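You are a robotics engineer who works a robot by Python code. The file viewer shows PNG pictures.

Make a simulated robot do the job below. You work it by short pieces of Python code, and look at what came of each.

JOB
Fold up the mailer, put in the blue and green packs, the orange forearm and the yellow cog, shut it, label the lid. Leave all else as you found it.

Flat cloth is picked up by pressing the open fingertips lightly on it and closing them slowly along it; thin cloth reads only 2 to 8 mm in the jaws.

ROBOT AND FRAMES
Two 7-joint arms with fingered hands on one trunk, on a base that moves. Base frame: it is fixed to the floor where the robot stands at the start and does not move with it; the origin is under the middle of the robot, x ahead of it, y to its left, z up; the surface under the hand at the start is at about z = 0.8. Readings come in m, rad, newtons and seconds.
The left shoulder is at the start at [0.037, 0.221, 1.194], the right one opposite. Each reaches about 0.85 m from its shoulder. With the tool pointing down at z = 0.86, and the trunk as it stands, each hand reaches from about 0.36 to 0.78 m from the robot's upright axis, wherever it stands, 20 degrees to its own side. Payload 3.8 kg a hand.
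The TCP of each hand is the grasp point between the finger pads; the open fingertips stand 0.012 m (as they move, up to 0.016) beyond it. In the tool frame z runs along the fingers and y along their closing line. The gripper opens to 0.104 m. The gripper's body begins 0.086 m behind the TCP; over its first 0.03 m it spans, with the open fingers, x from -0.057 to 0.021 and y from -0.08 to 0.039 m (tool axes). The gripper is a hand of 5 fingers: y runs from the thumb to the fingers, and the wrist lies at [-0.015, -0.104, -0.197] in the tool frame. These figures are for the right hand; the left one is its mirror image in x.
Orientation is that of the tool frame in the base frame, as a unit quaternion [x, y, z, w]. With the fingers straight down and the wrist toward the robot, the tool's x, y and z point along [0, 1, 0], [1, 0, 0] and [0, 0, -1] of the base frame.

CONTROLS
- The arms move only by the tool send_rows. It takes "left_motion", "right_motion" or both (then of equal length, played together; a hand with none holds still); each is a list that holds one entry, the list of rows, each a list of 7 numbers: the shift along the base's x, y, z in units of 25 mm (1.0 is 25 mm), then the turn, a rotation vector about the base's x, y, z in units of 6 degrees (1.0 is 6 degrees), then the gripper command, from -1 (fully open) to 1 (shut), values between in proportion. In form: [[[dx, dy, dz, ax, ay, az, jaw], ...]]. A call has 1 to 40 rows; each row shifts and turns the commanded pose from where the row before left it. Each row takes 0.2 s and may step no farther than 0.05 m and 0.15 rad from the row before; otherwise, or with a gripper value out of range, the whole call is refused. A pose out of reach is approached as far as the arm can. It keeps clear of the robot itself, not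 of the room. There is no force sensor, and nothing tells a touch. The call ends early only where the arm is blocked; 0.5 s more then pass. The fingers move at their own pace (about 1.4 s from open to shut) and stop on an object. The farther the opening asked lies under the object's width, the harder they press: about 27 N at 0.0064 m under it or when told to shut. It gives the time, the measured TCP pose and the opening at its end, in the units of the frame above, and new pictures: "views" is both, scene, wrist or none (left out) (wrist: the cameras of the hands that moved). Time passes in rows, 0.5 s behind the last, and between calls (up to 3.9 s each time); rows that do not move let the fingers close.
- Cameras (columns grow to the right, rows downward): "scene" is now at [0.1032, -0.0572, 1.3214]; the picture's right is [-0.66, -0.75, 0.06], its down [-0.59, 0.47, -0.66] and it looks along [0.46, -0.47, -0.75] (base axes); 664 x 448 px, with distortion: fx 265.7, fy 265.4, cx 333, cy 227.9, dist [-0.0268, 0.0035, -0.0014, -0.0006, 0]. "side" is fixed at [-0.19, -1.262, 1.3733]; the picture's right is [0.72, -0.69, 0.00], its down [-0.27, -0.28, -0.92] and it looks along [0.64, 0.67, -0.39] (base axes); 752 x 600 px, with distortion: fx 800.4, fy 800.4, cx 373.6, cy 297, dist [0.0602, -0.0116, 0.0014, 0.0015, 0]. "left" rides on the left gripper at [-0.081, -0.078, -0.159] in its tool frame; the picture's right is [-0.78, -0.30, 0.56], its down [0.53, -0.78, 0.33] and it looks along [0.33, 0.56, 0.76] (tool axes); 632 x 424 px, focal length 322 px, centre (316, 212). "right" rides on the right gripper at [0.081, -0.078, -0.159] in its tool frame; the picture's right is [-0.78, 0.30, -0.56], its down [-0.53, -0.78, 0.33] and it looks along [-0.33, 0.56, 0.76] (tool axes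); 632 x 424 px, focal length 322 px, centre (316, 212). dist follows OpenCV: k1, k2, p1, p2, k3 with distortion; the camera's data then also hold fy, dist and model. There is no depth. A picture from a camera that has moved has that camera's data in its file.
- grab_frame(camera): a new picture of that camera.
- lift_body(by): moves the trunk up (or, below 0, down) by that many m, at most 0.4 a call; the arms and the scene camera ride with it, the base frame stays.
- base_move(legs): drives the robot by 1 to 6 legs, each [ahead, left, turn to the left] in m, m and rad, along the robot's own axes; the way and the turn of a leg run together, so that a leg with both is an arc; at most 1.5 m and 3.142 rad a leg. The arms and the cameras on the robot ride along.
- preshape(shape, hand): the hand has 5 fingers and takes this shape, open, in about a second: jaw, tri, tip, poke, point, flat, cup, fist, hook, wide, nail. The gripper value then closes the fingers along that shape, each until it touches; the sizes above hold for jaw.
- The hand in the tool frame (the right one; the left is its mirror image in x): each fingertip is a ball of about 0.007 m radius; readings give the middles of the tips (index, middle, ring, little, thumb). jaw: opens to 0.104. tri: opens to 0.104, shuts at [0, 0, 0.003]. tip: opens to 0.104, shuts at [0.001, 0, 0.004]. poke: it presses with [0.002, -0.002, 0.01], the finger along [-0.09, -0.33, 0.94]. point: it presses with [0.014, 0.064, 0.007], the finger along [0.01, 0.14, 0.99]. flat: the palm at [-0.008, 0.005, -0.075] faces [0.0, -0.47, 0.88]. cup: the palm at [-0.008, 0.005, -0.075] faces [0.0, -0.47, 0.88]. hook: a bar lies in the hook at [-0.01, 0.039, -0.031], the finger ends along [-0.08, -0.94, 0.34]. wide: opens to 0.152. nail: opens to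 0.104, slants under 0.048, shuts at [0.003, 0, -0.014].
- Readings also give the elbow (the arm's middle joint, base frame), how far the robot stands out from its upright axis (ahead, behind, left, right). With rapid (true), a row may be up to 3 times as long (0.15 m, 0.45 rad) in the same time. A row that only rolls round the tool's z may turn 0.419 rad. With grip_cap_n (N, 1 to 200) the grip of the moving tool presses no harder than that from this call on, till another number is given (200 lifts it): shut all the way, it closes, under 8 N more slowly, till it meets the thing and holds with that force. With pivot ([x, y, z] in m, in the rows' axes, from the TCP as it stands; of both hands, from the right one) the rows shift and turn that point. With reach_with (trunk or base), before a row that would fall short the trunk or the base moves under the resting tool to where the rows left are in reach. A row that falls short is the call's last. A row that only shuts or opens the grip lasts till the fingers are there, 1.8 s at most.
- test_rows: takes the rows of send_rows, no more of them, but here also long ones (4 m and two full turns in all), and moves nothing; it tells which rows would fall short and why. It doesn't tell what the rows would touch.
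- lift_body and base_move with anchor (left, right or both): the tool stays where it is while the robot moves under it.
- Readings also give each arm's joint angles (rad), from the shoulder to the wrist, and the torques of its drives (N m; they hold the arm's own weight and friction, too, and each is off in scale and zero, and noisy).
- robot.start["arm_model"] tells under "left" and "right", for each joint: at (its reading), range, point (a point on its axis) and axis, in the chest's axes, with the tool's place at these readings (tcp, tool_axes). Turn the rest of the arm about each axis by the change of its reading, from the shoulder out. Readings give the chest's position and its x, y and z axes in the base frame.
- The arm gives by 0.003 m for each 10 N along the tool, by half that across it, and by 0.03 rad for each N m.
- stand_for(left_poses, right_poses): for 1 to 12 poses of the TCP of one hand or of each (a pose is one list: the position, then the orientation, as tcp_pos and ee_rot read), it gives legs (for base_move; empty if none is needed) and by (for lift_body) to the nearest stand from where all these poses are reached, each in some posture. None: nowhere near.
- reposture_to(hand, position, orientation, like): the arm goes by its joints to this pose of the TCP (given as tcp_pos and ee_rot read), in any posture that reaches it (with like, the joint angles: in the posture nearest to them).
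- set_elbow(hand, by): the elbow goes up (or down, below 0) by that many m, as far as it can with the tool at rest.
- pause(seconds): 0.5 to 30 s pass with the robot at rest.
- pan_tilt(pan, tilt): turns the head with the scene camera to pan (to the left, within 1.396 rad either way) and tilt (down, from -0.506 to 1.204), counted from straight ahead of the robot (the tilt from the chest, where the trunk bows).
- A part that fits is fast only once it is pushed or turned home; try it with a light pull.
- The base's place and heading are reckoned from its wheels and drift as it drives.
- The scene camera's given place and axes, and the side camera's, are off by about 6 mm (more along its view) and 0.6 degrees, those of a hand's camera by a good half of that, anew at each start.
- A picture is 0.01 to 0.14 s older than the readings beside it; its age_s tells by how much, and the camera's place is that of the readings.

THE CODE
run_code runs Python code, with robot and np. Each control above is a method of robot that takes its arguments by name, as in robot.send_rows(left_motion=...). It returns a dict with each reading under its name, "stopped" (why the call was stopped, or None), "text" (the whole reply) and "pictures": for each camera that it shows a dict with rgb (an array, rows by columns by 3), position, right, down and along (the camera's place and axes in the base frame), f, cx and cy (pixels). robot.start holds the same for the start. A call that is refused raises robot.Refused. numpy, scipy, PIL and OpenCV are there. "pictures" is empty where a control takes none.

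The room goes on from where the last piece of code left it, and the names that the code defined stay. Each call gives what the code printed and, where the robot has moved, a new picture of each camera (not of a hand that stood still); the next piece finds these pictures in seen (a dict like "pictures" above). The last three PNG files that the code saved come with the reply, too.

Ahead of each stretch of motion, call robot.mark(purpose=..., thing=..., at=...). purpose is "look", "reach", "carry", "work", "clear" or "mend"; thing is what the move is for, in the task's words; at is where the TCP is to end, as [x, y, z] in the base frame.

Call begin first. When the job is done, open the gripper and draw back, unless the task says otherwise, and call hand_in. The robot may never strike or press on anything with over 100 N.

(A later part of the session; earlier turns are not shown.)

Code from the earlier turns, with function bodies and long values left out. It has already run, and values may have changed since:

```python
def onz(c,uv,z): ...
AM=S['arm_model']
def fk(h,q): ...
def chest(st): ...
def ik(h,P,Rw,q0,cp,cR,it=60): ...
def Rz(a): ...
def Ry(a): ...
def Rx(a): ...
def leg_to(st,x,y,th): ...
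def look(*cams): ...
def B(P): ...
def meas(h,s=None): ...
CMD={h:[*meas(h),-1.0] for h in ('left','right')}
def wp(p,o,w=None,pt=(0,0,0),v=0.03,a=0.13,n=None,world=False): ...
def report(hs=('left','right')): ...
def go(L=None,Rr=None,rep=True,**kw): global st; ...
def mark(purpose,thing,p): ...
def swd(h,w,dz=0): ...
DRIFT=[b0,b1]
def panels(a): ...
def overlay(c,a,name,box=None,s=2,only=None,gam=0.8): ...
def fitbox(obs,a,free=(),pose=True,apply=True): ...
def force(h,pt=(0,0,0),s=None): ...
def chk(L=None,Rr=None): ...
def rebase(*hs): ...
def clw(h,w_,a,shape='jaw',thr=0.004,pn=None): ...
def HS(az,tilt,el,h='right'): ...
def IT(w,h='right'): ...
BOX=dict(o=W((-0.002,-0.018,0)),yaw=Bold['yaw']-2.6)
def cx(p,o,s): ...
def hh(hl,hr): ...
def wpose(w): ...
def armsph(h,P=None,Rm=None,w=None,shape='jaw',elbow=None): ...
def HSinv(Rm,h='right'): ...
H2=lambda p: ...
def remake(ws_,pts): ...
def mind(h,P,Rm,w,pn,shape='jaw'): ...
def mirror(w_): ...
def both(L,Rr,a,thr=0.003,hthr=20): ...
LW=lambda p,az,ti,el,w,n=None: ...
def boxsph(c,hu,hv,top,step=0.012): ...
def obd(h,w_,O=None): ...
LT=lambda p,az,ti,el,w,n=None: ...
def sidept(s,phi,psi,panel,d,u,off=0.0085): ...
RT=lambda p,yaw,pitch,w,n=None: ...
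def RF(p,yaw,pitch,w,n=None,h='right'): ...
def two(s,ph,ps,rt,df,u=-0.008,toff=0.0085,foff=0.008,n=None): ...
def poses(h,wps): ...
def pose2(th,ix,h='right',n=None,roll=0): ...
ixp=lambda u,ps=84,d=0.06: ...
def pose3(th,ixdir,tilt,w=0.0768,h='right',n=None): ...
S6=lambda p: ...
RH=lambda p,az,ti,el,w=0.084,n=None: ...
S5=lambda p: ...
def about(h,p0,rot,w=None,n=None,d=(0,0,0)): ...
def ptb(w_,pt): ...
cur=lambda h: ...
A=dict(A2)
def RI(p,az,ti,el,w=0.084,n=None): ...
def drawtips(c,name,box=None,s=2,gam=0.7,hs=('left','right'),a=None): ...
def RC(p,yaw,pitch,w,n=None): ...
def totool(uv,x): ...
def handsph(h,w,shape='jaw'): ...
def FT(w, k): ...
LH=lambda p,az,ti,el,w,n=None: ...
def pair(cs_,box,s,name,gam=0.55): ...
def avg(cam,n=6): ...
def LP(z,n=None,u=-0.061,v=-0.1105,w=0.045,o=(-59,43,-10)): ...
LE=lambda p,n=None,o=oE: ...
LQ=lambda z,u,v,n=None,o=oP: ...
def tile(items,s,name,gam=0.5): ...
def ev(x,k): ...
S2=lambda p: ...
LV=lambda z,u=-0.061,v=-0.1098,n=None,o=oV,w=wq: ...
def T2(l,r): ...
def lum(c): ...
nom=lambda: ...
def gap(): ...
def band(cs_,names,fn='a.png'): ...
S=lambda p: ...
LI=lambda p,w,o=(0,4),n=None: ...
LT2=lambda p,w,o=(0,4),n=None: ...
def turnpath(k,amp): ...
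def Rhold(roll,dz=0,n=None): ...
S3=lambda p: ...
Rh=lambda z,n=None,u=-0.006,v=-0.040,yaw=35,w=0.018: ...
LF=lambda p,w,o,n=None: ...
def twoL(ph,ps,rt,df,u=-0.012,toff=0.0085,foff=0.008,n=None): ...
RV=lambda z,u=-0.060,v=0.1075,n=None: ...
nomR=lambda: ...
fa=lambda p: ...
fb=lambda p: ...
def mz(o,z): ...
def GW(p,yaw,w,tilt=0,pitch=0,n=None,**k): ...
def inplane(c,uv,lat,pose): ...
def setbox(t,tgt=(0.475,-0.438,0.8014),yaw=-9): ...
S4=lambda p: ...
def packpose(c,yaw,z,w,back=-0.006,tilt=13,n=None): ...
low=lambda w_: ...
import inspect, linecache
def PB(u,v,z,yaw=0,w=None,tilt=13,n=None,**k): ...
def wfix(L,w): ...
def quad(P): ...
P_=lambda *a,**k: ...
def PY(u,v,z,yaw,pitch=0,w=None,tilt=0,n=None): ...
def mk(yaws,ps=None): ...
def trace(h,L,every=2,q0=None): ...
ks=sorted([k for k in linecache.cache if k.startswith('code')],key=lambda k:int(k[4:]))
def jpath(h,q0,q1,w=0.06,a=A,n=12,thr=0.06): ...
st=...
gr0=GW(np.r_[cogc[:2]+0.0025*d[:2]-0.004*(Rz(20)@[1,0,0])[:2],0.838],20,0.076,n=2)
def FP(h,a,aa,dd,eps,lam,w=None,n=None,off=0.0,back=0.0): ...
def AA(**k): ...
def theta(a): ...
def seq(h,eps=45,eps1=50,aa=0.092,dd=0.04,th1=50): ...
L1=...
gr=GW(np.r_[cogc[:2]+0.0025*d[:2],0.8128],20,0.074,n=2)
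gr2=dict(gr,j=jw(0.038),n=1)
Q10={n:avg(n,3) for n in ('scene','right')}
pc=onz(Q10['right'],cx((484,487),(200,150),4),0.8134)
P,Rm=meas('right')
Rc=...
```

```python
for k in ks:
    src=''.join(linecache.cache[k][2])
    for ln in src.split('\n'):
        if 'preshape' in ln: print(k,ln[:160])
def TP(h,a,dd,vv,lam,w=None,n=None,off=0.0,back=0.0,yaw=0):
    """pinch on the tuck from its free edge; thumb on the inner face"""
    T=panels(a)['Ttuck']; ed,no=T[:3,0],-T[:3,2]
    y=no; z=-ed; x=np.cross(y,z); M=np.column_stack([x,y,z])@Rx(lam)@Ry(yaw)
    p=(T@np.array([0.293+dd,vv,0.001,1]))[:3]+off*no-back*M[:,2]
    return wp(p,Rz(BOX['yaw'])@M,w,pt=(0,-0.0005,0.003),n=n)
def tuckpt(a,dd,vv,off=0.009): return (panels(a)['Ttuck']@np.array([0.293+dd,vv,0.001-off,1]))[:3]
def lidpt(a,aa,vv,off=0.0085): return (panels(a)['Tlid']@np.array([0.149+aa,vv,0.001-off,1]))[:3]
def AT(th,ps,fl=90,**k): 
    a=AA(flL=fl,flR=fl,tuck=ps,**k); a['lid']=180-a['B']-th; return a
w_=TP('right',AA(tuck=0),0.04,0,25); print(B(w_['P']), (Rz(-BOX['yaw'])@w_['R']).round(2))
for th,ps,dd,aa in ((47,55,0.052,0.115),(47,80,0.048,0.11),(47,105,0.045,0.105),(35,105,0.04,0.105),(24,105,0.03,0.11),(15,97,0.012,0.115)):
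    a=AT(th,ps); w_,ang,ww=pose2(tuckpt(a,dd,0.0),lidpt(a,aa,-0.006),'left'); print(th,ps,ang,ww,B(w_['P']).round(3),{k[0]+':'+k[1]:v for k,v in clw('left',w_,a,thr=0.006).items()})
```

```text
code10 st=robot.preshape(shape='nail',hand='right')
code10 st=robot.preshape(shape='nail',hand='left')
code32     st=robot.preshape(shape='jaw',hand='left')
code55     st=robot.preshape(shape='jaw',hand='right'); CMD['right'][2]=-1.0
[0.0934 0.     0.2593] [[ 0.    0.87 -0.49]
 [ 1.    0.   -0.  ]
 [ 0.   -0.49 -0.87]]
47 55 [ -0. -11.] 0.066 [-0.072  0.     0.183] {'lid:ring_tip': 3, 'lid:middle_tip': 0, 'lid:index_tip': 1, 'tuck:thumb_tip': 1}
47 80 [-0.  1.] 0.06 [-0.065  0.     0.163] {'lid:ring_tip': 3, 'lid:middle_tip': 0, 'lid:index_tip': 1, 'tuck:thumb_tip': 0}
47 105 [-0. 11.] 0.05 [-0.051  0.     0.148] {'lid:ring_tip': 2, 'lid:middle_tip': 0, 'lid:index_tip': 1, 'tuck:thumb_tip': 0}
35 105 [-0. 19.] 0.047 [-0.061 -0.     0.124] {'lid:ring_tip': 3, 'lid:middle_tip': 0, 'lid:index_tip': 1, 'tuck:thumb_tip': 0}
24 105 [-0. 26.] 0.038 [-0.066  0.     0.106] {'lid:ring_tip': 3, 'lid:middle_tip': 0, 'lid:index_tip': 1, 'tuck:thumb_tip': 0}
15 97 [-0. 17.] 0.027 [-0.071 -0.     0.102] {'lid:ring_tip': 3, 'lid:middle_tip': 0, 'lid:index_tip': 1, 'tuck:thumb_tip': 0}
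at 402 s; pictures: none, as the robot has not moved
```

```python
def TP(h,a,dd,vv,lam,w=None,n=None,off=0.0,back=0.0,yaw=0):
    T=panels(a)['Ttuck']; ed,no=T[:3,0],-T[:3,2]
    y=no; z=-ed; x=np.cross(y,z); M=np.column_stack([x,y,z])@Rx(-lam)@Ry(yaw)
    p=(T@np.array([0.293+dd,vv,0.001,1]))[:3]+off*no-back*M[:,2]
    return wp(p,Rz(BOX['yaw'])@M,w,pt=(0,-0.0005,0.003),n=n)
def seq(h,eps=42,eps1=45,aa=0.106,dd=0.033,th1=47,tk=55):
    out=[]
    for ph,lam in ((0,22),(20,17),(45,5),(70,-10),(95,-20)):
        a=AA(flL=ph,flR=ph,tuck=tk); out.append((a,FP(h,a,aa,dd,eps,lam,0.003)))
    for t in (0.33,0.66,1):
        a=AA(flL=95,flR=95,tuck=tk,lid=A['lid']+t*(theta(A)-th1)); out.append((a,FP(h,a,aa,dd,eps+(eps1-eps)*t,-20,0.003)))
    return out
tk=[(AA(tuck=p),TP('right',AA(tuck=p),0.042,-0.01,l,0.003)) for p,l in ((0,20),(40,8),(75,-8),(112,-22))]
cg=[(AT(th,ps),pose2(tuckpt(AT(th,ps),dd,0.0),lidpt(AT(th,ps),aa,-0.006),'left')[0]) for th,ps,dd,aa in ((47,55,0.052,0.125),(47,105,0.045,0.105),(24,105,0.03,0.11))]
bs=wp((0.088,-0.08,0.045),HS(118,35,0),0.09,pt=IT(0.09))
def stand_chest(x,y,th,dz):
    x0,y0,h0=st['robot x, y, heading']; cp_,cR_=chest(st); Z=Rz(np.degrees(th-h0))
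    return np.array([x,y,0])+Z@(cp_-[x0,y0,0])+[0,0,dz], Z@cR_
def evalstand(x,y,th,dz,verbose=False):
    cp_,cR_=stand_chest(x,y,th,dz); res=[]
    for h,S in (('right',[w for a,w in tk]+[w for a,w in seq('right')]+[bs]),('left',[w for a,w in seq('left')]+[w for a,w in cg])):
        q=np.array([0.8,0.5,-0.6,1.8,0.5,-1.4,0.8]); lo,hi=np.array(AM[h]['range']).T; Q=[];E=[];D=[]
        for w_ in S:
            q,e=ik(h,*wpose(w_)[:2],q,cp_,cR_,it=200); pts=cp_+fk(h,q)[2]@cR_.T; Q.append(q);E.append(e);D.append(np.linalg.norm(pts[5]-pts[1]))
            if verbose: print(h,B(w_['P']).round(3),q.round(2),round(e,3),'wrist',pts[5].round(2),'elbow',pts[3].round(2),D[-1].round(2))
        Q=np.array(Q); res.append((h,np.minimum(Q-lo,hi-Q).min(0).round(2),round(max(E),3),round(min(D),2),round(max(D),2)))
    print((x,y,dz),res)
for x in (-0.03,-0.08,-0.13):
    for dz in (0,0.08): evalstand(x,-0.45,0.017,dz)
evalstand(-0.10,-0.45,0.017,0.0,True)
```

```text
(-0.03, -0.45, 0) [('right', array([1.57, 0.59, 1.1 , 0.26, 1.53, 0.05, 0.04]), np.float64(0.0), np.float64(0.32), np.float64(0.54)), ('left', array([1.31, 0.37, 1.24, 0.26, 1.71, 0.04, 0.17]), np.float64(0.0), np.float64(0.32), np.float64(0.41))]
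(-0.03, -0.45, 0.08) [('right', array([0.96, 0.34, 1.25, 0.41, 1.29, 0.12, 0.04]), np.float64(0.004), np.float64(0.36), np.float64(0.57)), ('left', array([0.96, 0.3 , 1.55, 0.39, 1.29, 0.05, 0.04]), np.float64(0.004), np.float64(0.35), np.float64(0.41))]
(-0.08, -0.45, 0) [('right', array([1.59, 0.54, 1.05, 0.42, 1.5 , 0.1 , 0.04]), np.float64(0.0), np.float64(0.36), np.float64(0.59)), ('left', array([1.45, 0.4 , 1.36, 0.42, 1.8 , 0.12, 0.16]), np.float64(0.0), np.float64(0.36), np.float64(0.45))]
(-0.08, -0.45, 0.08) [('right', array([1.1 , 0.26, 1.24, 0.46, 1.29, 0.23, 0.04]), np.float64(0.001), np.float64(0.4), np.float64(0.62)), ('left', array([1.1 , 0.26, 1.58, 0.53, 1.29, 0.16, 0.04]), np.float64(0.001), np.float64(0.39), np.float64(0.46))]
(-0.13, -0.45, 0) [('right', array([1.51, 0.47, 1.04, 0.34, 1.45, 0.23, 0.04]), np.float64(0.012), np.float64(0.4), np.float64(0.62)), ('left', array([1.53, 0.35, 1.39, 0.6 , 1.83, 0.24, 0.18]), np.float64(0.0), np.float64(0.41), np.float64(0.5))]
(-0.13, -0.45, 0.08) [('right', array([1.28, 0.3 , 1.22, 0.04, 1.26, 0.35, 0.04]), np.float64(0.037), np.float64(0.44), np.float64(0.62)), ('left', array([1.28, 0.25, 1.56, 0.7 , 1.37, 0.29, 0.04]), np.float64(0.0), np.float64(0.43), np.float64(0.51))]
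right [ 0.094 -0.01   0.261] [ 1.41  0.11 -0.78  1.34  0.31 -1.51  0.71] 0.0 wrist [ 0.43 -0.47  1.23] elbow [ 0.25 -0.68  1.06] 0.52
right [ 0.066 -0.01   0.254] [ 1.15  0.32 -0.94  1.79 -0.16 -1.3   1.01] 0.0 wrist [ 0.35 -0.47  1.13] elbow [ 0.21 -0.73  0.99] 0.43
right [ 0.051 -0.01   0.233] [ 0.99  0.4  -1.06  1.85 -0.67 -1.14  1.3 ] 0.0 wrist [ 0.32 -0.47  1.04] elbow [ 0.18 -0.76  0.95] 0.42
right [ 0.05  -0.01   0.207] [ 0.89  0.37 -1.17  1.61 -1.38 -1.12  1.83] 0.0 wrist [ 0.34 -0.47  0.92] elbow [ 0.16 -0.75  0.93] 0.47
right [ 0.087 -0.138  0.182] [ 1.18  0.89 -0.98  1.66  0.91 -0.63  1.31] 0.0 wrist [ 0.42 -0.7   1.08] elbow [ 0.15 -0.88  1.04] 0.46
right [ 0.076 -0.136  0.182] [ 1.13  0.83 -0.94  1.82  0.5  -0.98  1.76] 0.0 wrist [ 0.39 -0.65  1.1 ] elbow [ 0.15 -0.87  1.02] 0.43
right [ 0.064 -0.128  0.183] [ 1.17  0.69 -0.93  1.85  0.39 -1.37  2.01] 0.0 wrist [ 0.38 -0.59  1.12] elbow [ 0.18 -0.83  1.02] 0.42
right [ 0.056 -0.116  0.184] [ 1.19  0.55 -0.91  1.8   0.36 -1.63  2.23] 0.0 wrist [ 0.38 -0.55  1.13] elbow [ 0.2  -0.8   1.01] 0.43
right [ 0.054 -0.102  0.184] [ 1.22  0.38 -0.93  1.69  0.25 -1.86  2.5 ] 0.0 wrist [ 0.39 -0.5   1.14] elbow [ 0.22 -0.75  1.01] 0.46
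right [ 0.026 -0.102  0.174] [ 1.09  0.5  -1.03  1.93  0.02 -1.77  2.69] 0.0 wrist [ 0.33 -0.5   1.08] elbow [ 0.19 -0.78  0.98] 0.4
right [ 0.002 -0.102  0.156] [ 0.97  0.58 -1.16  2.03 -0.3  -1.68  2.91] 0.0 wrist [ 0.28 -0.5   1.01] elbow [ 0.16 -0.8   0.96] 0.38
right [-0.018 -0.102  0.131] [ 0.52  0.46 -0.93  1.97 -0.9  -1.4   2.96] 0.0 wrist [ 0.25 -0.5   0.93] elbow [ 0.08 -0.78  0.88] 0.39
right [ 0.088 -0.08   0.045] [ 1.4   0.51 -1.52  0.68 -0.48  1.06  2.65] 0.0 wrist [ 0.53 -0.75  0.94] elbow [ 0.22 -0.78  1.04] 0.6
left [0.087 0.138 0.182] [ 0.78  0.45 -0.29  1.67  0.72 -0.98  0.87] 0.0 wrist [ 0.41 -0.19  1.08] elbow [ 0.13 -0.1   0.93] 0.46
left [0.076 0.136 0.182] [ 0.75  0.38 -0.33  1.82  0.3  -1.18  1.26] 0.0 wrist [ 0.38 -0.24  1.1 ] elbow [ 0.13 -0.13  0.92] 0.43
left [0.064 0.128 0.183] [ 0.79  0.25 -0.39  1.85  0.02 -1.48  1.52] 0.0 wrist [ 0.37 -0.29  1.12] elbow [ 0.14 -0.16  0.92] 0.42
left [0.056 0.116 0.184] [ 0.84  0.12 -0.41  1.8  -0.14 -1.69  1.74] 0.0 wrist [ 0.38 -0.33  1.13] elbow [ 0.16 -0.2   0.92] 0.43
left [0.054 0.102 0.184] [ 0.89 -0.02 -0.46  1.68 -0.36 -1.84  2.02] 0.0 wrist [ 0.39 -0.38  1.14] elbow [ 0.17 -0.24  0.93] 0.46
left [0.026 0.102 0.174] [ 0.66  0.08 -0.55  1.92 -0.49 -1.65  2.18] 0.0 wrist [ 0.32 -0.39  1.08] elbow [ 0.12 -0.22  0.89] 0.4
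left [0.002 0.102 0.156] [ 0.47  0.2  -0.64  2.02 -0.71 -1.42  2.44] 0.0 wrist [ 0.28 -0.39  1.01] elbow [ 0.06 -0.19  0.86] 0.38
left [-0.018  0.102  0.131] [ 0.33  0.28 -0.72  1.97 -1.05 -1.22  2.83] 0.0 wrist [ 0.25 -0.39  0.93] elbow [ 0.02 -0.16  0.85] 0.39
left [-0.072  0.     0.183] [ 1.32  0.22 -0.9   1.62  0.63 -1.84  0.93] 0.0 wrist [ 0.38 -0.43  1.19] elbow [ 0.23 -0.18  1.03] 0.47
left [-0.051  0.     0.148] [ 1.22  0.33 -1.02  1.81  0.37 -1.65  1.04] 0.0 wrist [ 0.34 -0.43  1.13] elbow [ 0.21 -0.15  1.  ] 0.43
left [-0.066  0.     0.106] [ 1.08  0.44 -1.19  2.02 -0.01 -1.54  1.23] 0.0 wrist [ 0.27 -0.43  1.05] elbow [ 0.18 -0.12  0.97] 0.38
(-0.1, -0.45, 0.0) [('right', array([1.56, 0.51, 1.04, 0.49, 1.48, 0.15, 0.04]), np.float64(0.0), np.float64(0.38), np.float64(0.6)), ('left', array([1.48, 0.38, 1.38, 0.49, 1.81, 0.17, 0.17]), np.float64(0.0), np.float64(0.38), np.float64(0.47))]
at 402 s; pictures: none, as the robot has not moved
```

```python
R1=[PY(0.002,0.072,0.0145,2,w=0.062,n=1),PY(0.0,0.071,0.05,2,n=2),PY(-0.008,0.062,0.105,0,n=2),PY(-0.015,0.035,0.165,-6,6,n=2),PY(-0.015,0.0,0.225,-12,14,n=2)]
R1[0]=dict(R1[0],P=CMD['right'][0].copy(),R=CMD['right'][1].copy())
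both(None,wfix(R1,0.062),A,thr=0.012); print([swd('right',x) for x in R1])
if chk(None,R1):
    mark('clear','yellow cog',R1[-1]); go(None,R1)
Q13={n:avg(n,3) for n in ('scene','right','left','side')}
overlay(Q13['left'],A,'a.png',s=2); overlay(Q13['right'],A,'b.png',s=2); overlay(Q13['side'],A,'c.png',box=(200,140,480,440),s=4)
```

```text
0  L {} R {'table:index_tip': 4, 'table:ring_tip': 7, 'table:middle_tip': 3, 'table:middle': 11, 'table:thumb_tip': 4}
[0.409, 0.398, 0.38, 0.349, 0.325]
9 rows: ok
right tcp [-0.0129 -0.0012  0.2229] err mm [ 2.1 -1.2 -2.1] deg 0.2 w 0.0628 
   index [ 0.0254 -0.0032  0.2284] thumb [-0.0494  0.007   0.211 ] elbow [-0.21 -0.26  0.22] 
   q [1.302, 0.347, -1.03, 2.231, 0.443, -2.014, 1.213] tau [12.8, -1.37, 4.71, 0.23, -0.96, 0.38, 0.03]
at 406 s; pictures: scene, right, side, a.png, b.png, c.png
```

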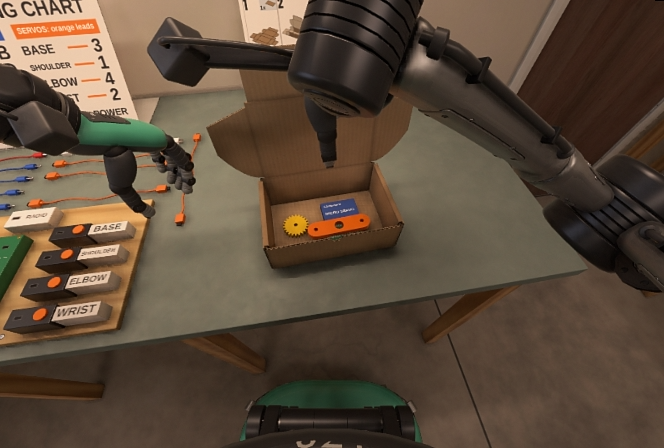

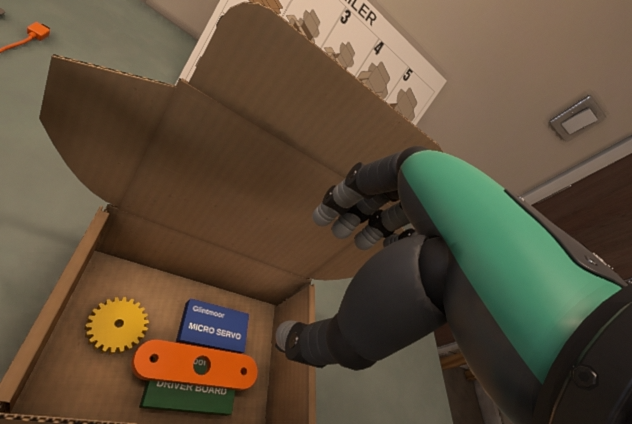

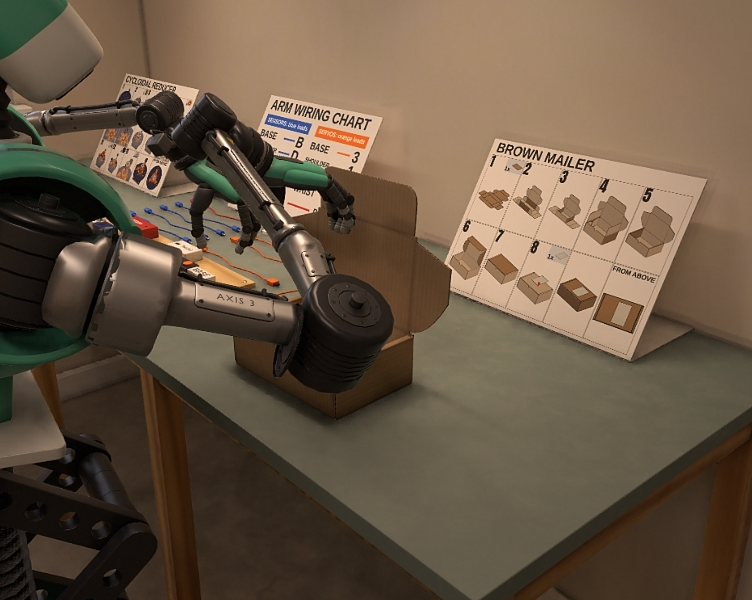

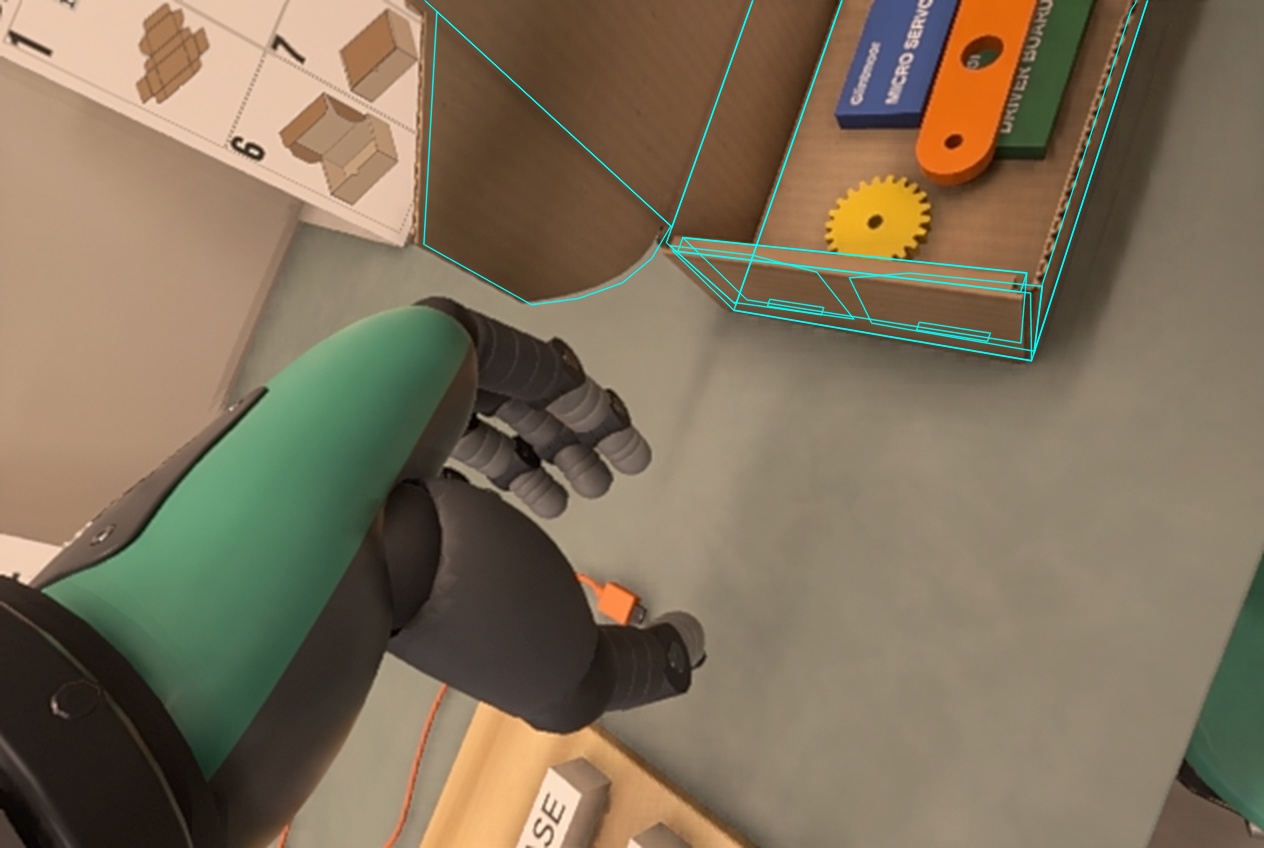

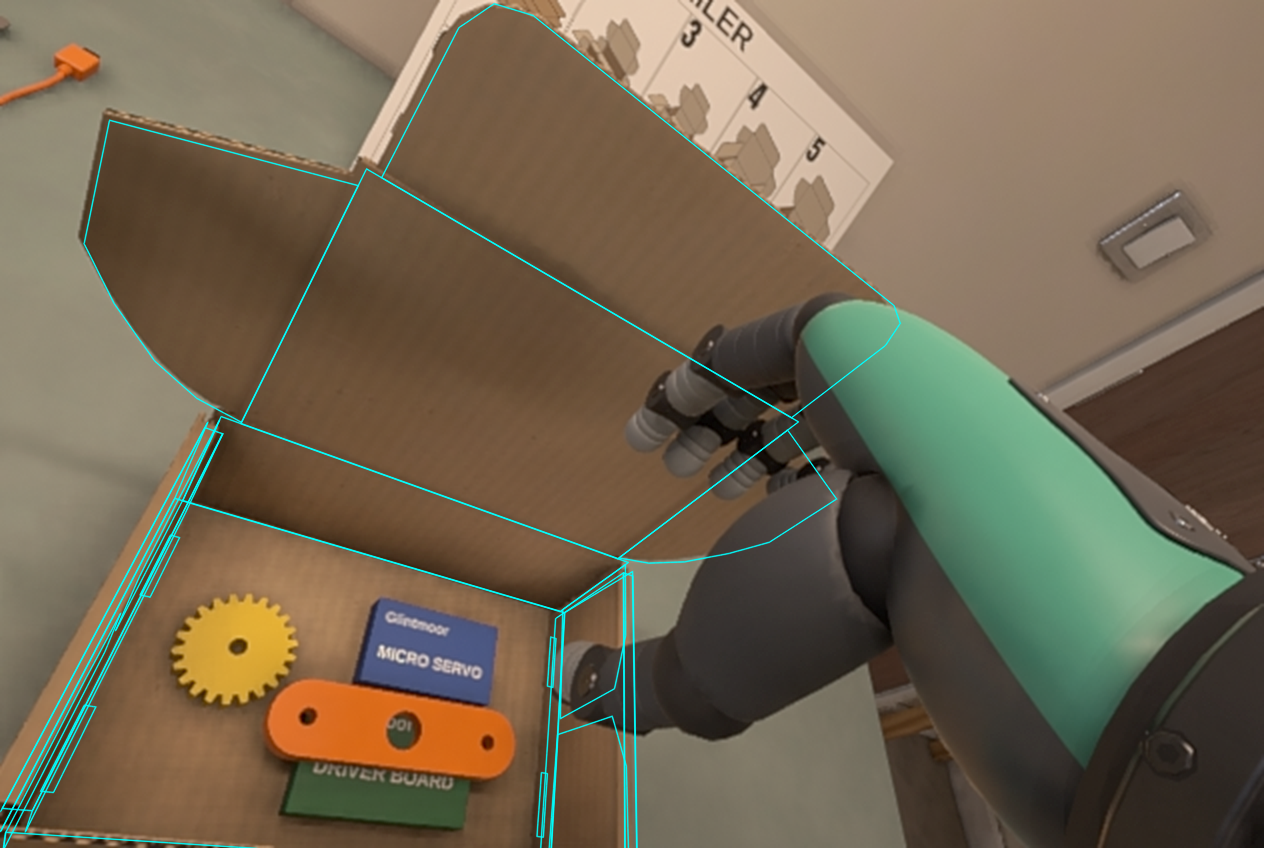

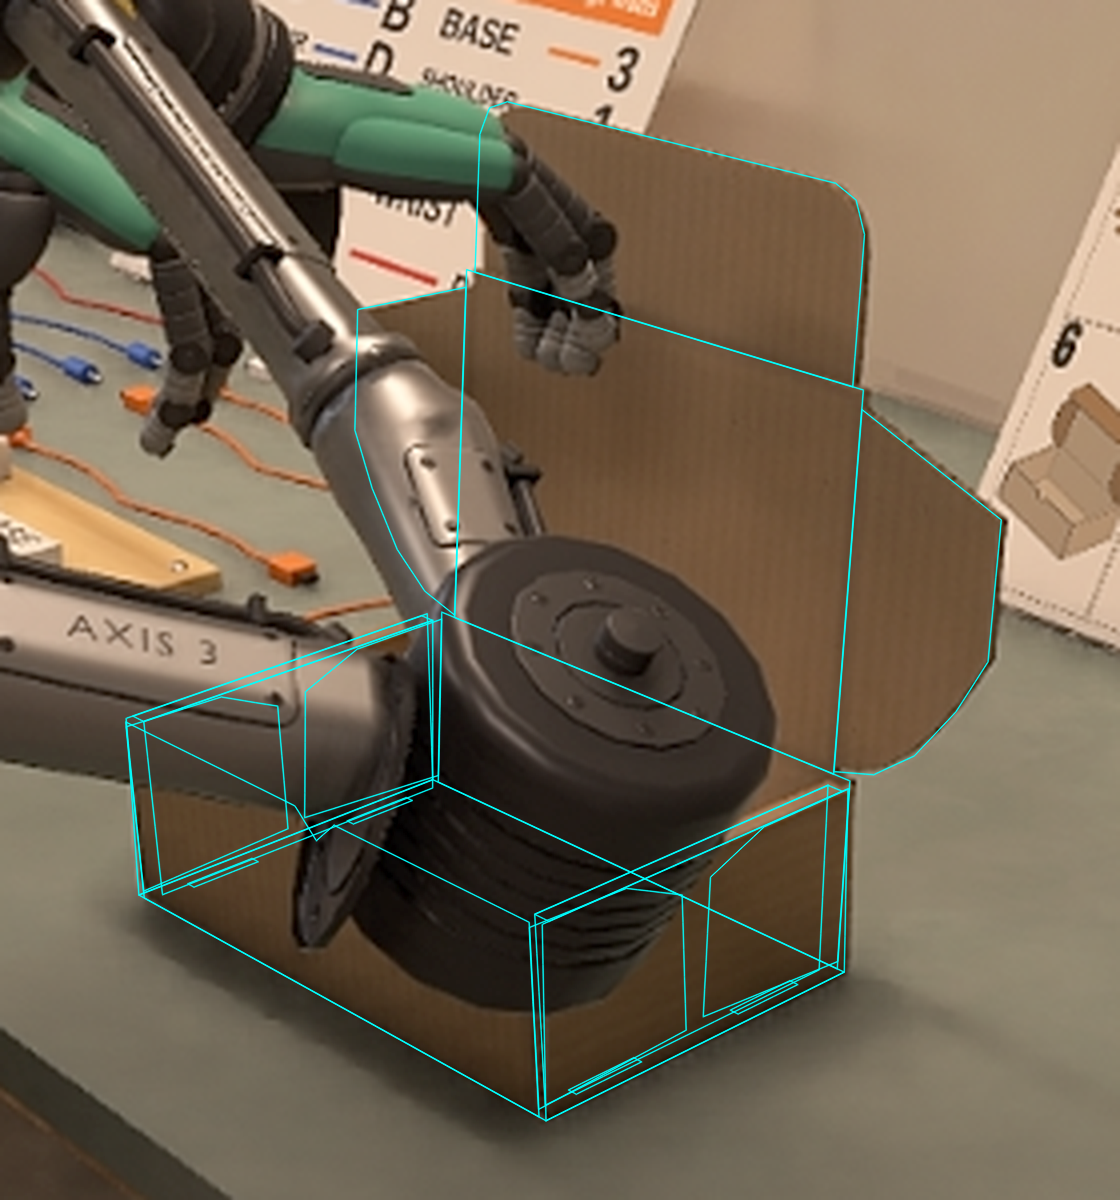

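```python
print(DRIFT)
leg=leg_to(st,-0.08,-0.45,0.017); print(leg)
robot.mark(purpose='reach',thing='mailer lid',at=[0.37,-0.44,1.025])
st=robot.base_move(legs=[leg]); print(st['stopped'],st['robot x, y, heading'],st['chest position']); rebase('left','right'); report()
Q14={n:avg(n,3) for n in ('scene','right','left')}
overlay(Q14['left'],A,'a.png',s=2); overlay(Q14['right'],A,'b.png',s=2); overlay(Q14['scene'],A,'c.png',box=(210,40,450,260),s=5)
```

```text
[array([ 0.4687, -0.4578, -0.2188]), array([ 0.4703, -0.4593, -0.2171])]
[-0.10791848623312708, -0.10816765004961794, 0.22299999999999998]
None [-0.0826, -0.4513, 0.017] [-0.0682, -0.4507, 1.1354]
left tcp [-0.1731  0.2346  0.1516] err mm [0. 0. 0.] deg 0.0 w 0.0456 
   index [-0.1513  0.2156  0.1441] thumb [-0.201   0.2499  0.1524] elbow [-0.47  0.51  0.32] 
   q [0.937, 1.485, -0.651, 2.351, 1.442, -1.213, 0.354] tau [7.1, 6.17, 7.03, -0.04, -0.24, 0.75, 0.2]
right tcp [-0.1285  0.0024  0.2244] err mm [0. 0. 0.] deg 0.0 w 0.0628 
   index [-0.0907  0.0088  0.23  ] thumb [-0.1658  0.0024  0.2124] elbow [-0.26 -0.3   0.23] 
   q [1.3, 0.347, -1.03, 2.232, 0.443, -2.014, 1.211] tau [12.93, -0.71, 4.44, 0.5, -1.07, 0.52, 0.07]
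at 408 s; pictures: scene, right, left, side, a.png, b.png, c.png
```

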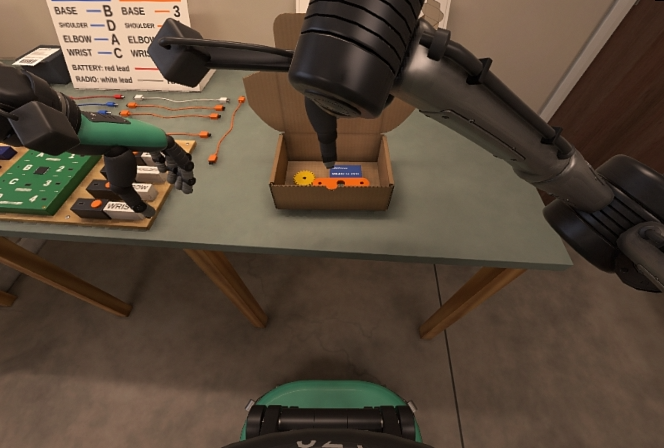

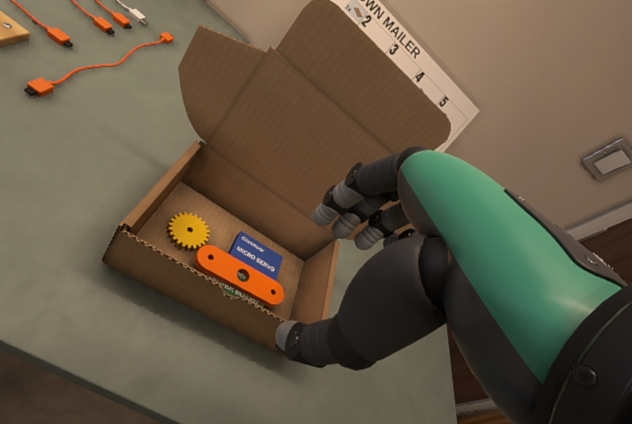

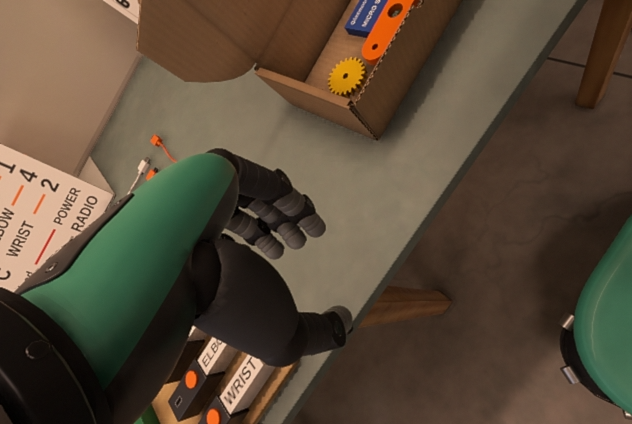

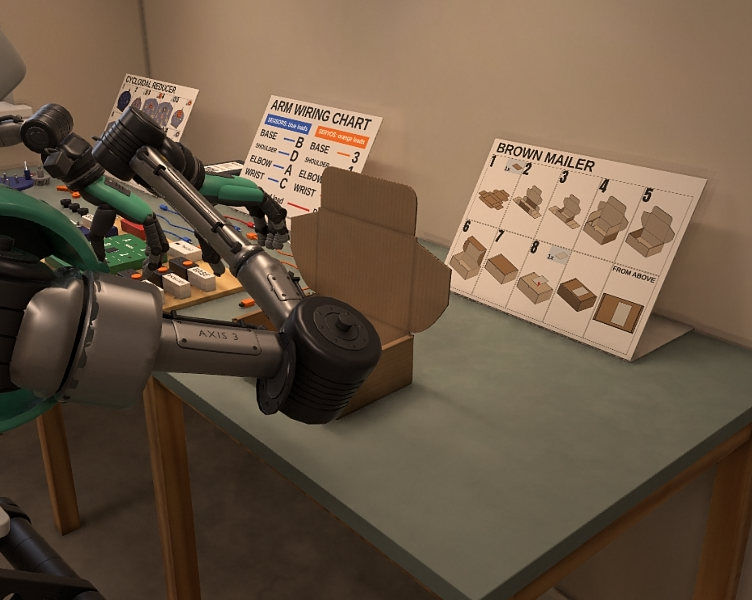

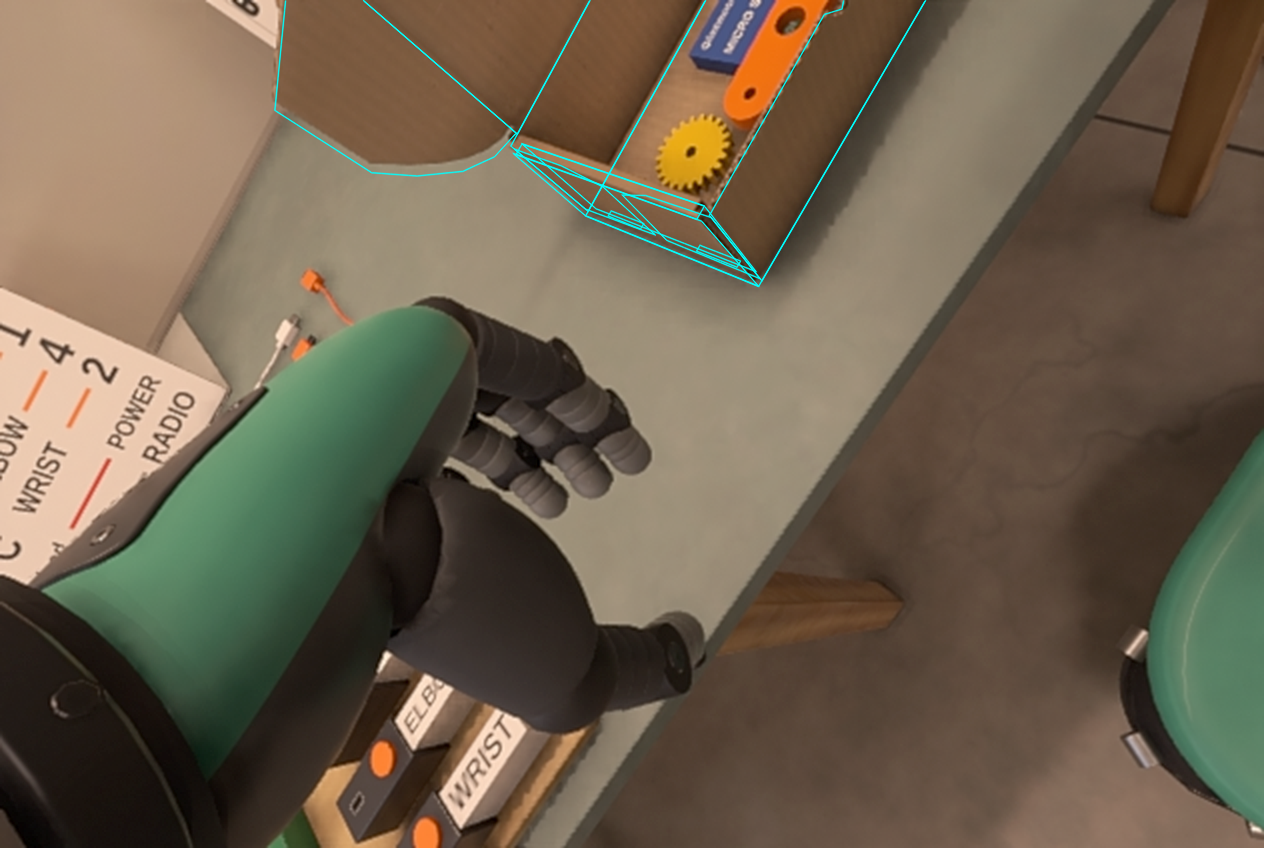

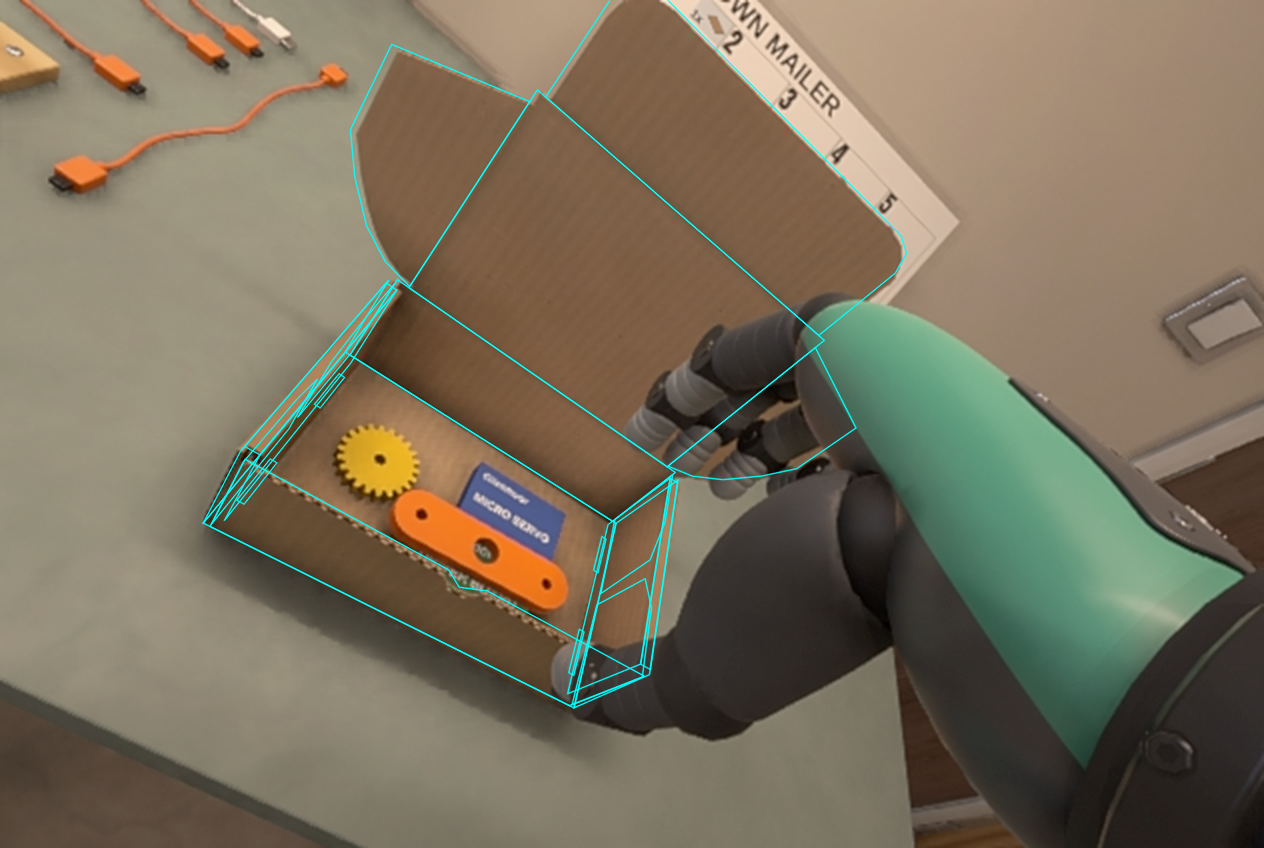

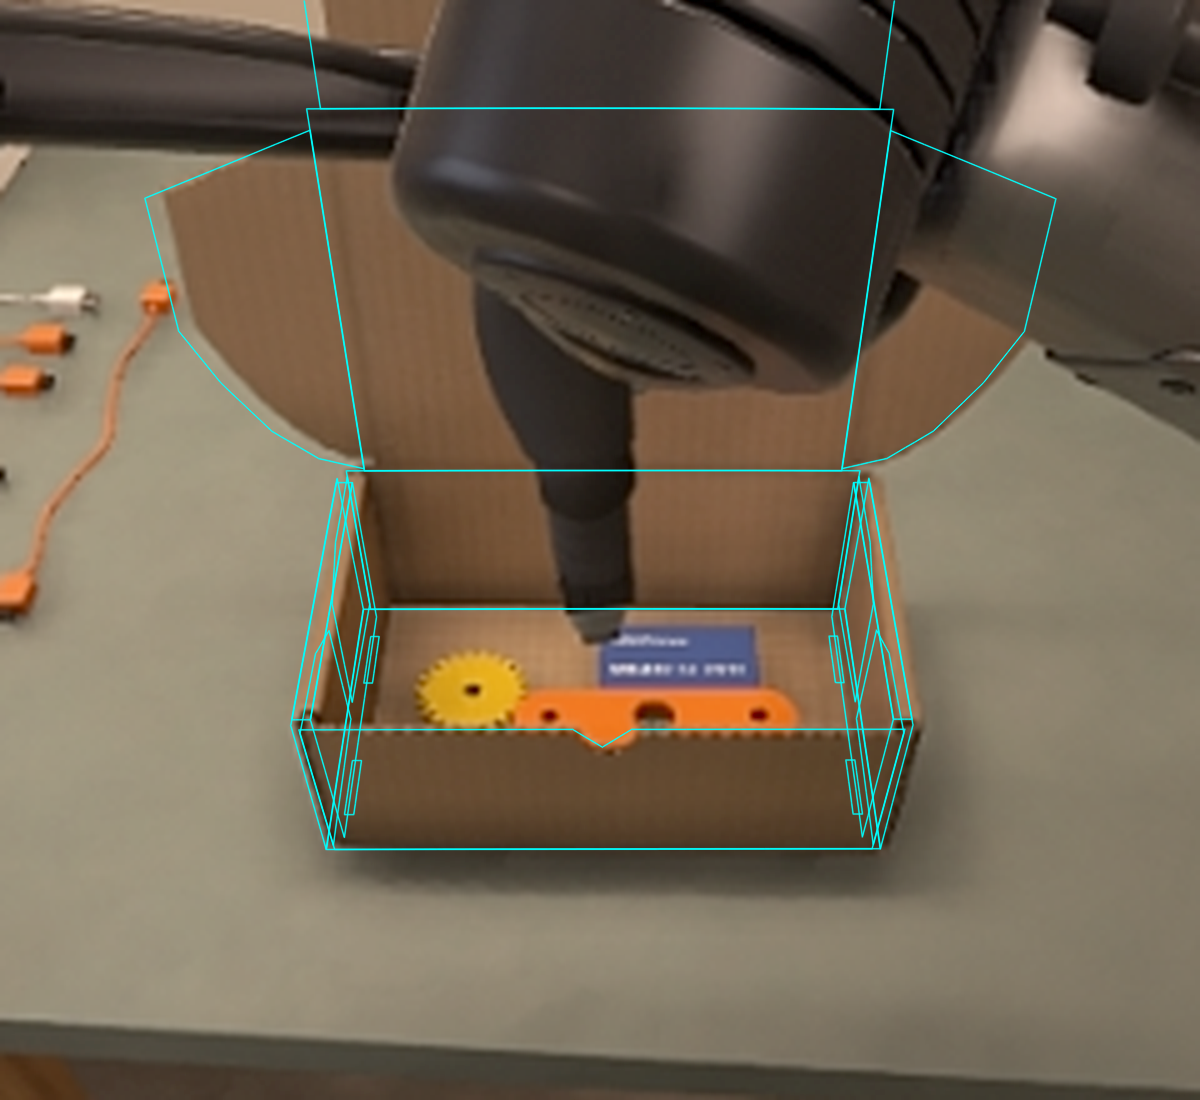

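```python
zc,zf=0.8014+0.015,0.8014+0.026
bef={'cog':[onz(Q13['right'],cx((238,647),(0,0),2),zc),onz(Q13['left'],cx((875,222),(0,0),2),zc)],'h1':[onz(Q13['right'],cx((308,716),(0,0),2),zf),onz(Q13['left'],cx((953,142),(0,0),2),zf)],'h3':[onz(Q13['right'],cx((487,742),(0,0),2),zf)]}
aft={'cog':[onz(Q14['right'],cx((380,459),(0,0),2),zc),onz(Q14['left'],cx((691,152),(0,0),2),zc),onz(Q14['scene'],cx((473,690),(210,40),5),zc)],'h1':[onz(Q14['right'],cx((421,514),(0,0),2),zf),onz(Q14['left'],cx((749,94),(0,0),2),zf),onz(Q14['scene'],cx((549,715),(210,40),5),zf)],'h3':[onz(Q14['right'],cx((546,583),(0,0),2),zf),onz(Q14['scene'],cx((759,715),(210,40),5),zf)]}
for k in bef: print(k,B(np.array(bef[k]))[:,:2].round(4).tolist(),B(np.array(aft[k]))[:,:2].round(4).tolist())
r_,l_,s_=Q14['right'],Q14['left'],Q14['scene']; h2=lambda p:cx(p,(0,0),2)
obs=[(r_,h2((396,52)),'flL',.263,.171),(r_,h2((356,137)),'flL',.212,.171),(r_,h2((530,104)),'lid',.286,.105),(r_,h2((207,524)),'base',-.074,.1165),(r_,h2((574,708)),'base',-.074,-.1165),(r_,h2((903,256)),'tuck',.358,-.095),
(l_,h2((274,104)),'flL',.263,.171),(l_,h2((371,163)),'flL',.212,.171),(l_,h2((757,281)),'base',-.074,.1165),
(s_,cx((335,847),(210,40),5),'base',-.074,.1165),(s_,cx((888,848),(210,40),5),'base',-.074,-.1165),(s_,cx((196,325),(210,40),5),'flL',.212,.171)]
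B0=dict(o=BOX['o'].copy(),yaw=BOX['yaw']); a=dict(A); fitbox(obs,a,('lid','flL'),apply=False)
```

```text
cog [[0.0054, 0.0663], [0.0073, 0.065]] [[0.0032, 0.0613], [0.0059, 0.0606], [0.0049, 0.058]]
h1 [[-0.0212, 0.0306], [-0.0194, 0.0291]] [[-0.0236, 0.0262], [-0.0203, 0.0249], [-0.0211, 0.0231]]
h3 [[-0.0197, -0.0586]] [[-0.0224, -0.0629], [-0.0212, -0.0667]]
shift [ 0.0004 -0.0025] turn -0.23 {'lid': np.float64(-1.3), 'flL': np.float64(0.2)} res [2.4 2.4 2.4 0.6 1.2 3.  0.9 2.1 1.1 0.8 0.6 2.2]
at 408 s; pictures: none, as the robot has not moved
```

```python
BOX['o']=B0['o']+Rz(B0['yaw'])@np.array([-0.0005,-0.0032,0]); BOX['yaw']=B0['yaw']-0.1; A['lid']=-1.0
DRIFT[1]=DRIFT[1]+np.array([-0.0017,-0.0044,0])
pre=TP('right',AA(tuck=0),0.042,0.0,18,0.05,back=0.0)
mark('reach','lid tuck',pre)
st=robot.preshape(shape='tri',hand='right'); CMD['right'][2]=-1.0
print(st['right_fingertips'],st['right_grip_width'])
c=look('right')['right']; drawtips(c,'a.png',hs=('right',))
```

```text
[[0.0091, 0.0591, 0.0027], [-0.0089, 0.0591, 0.0034], [-0.0259, -0.0064, -0.053], [-0.0364, -0.0089, -0.0575], [-0.0002, -0.059, 0.0025]] 0.0962
at 409 s; pictures: scene, right, side, a.png
```

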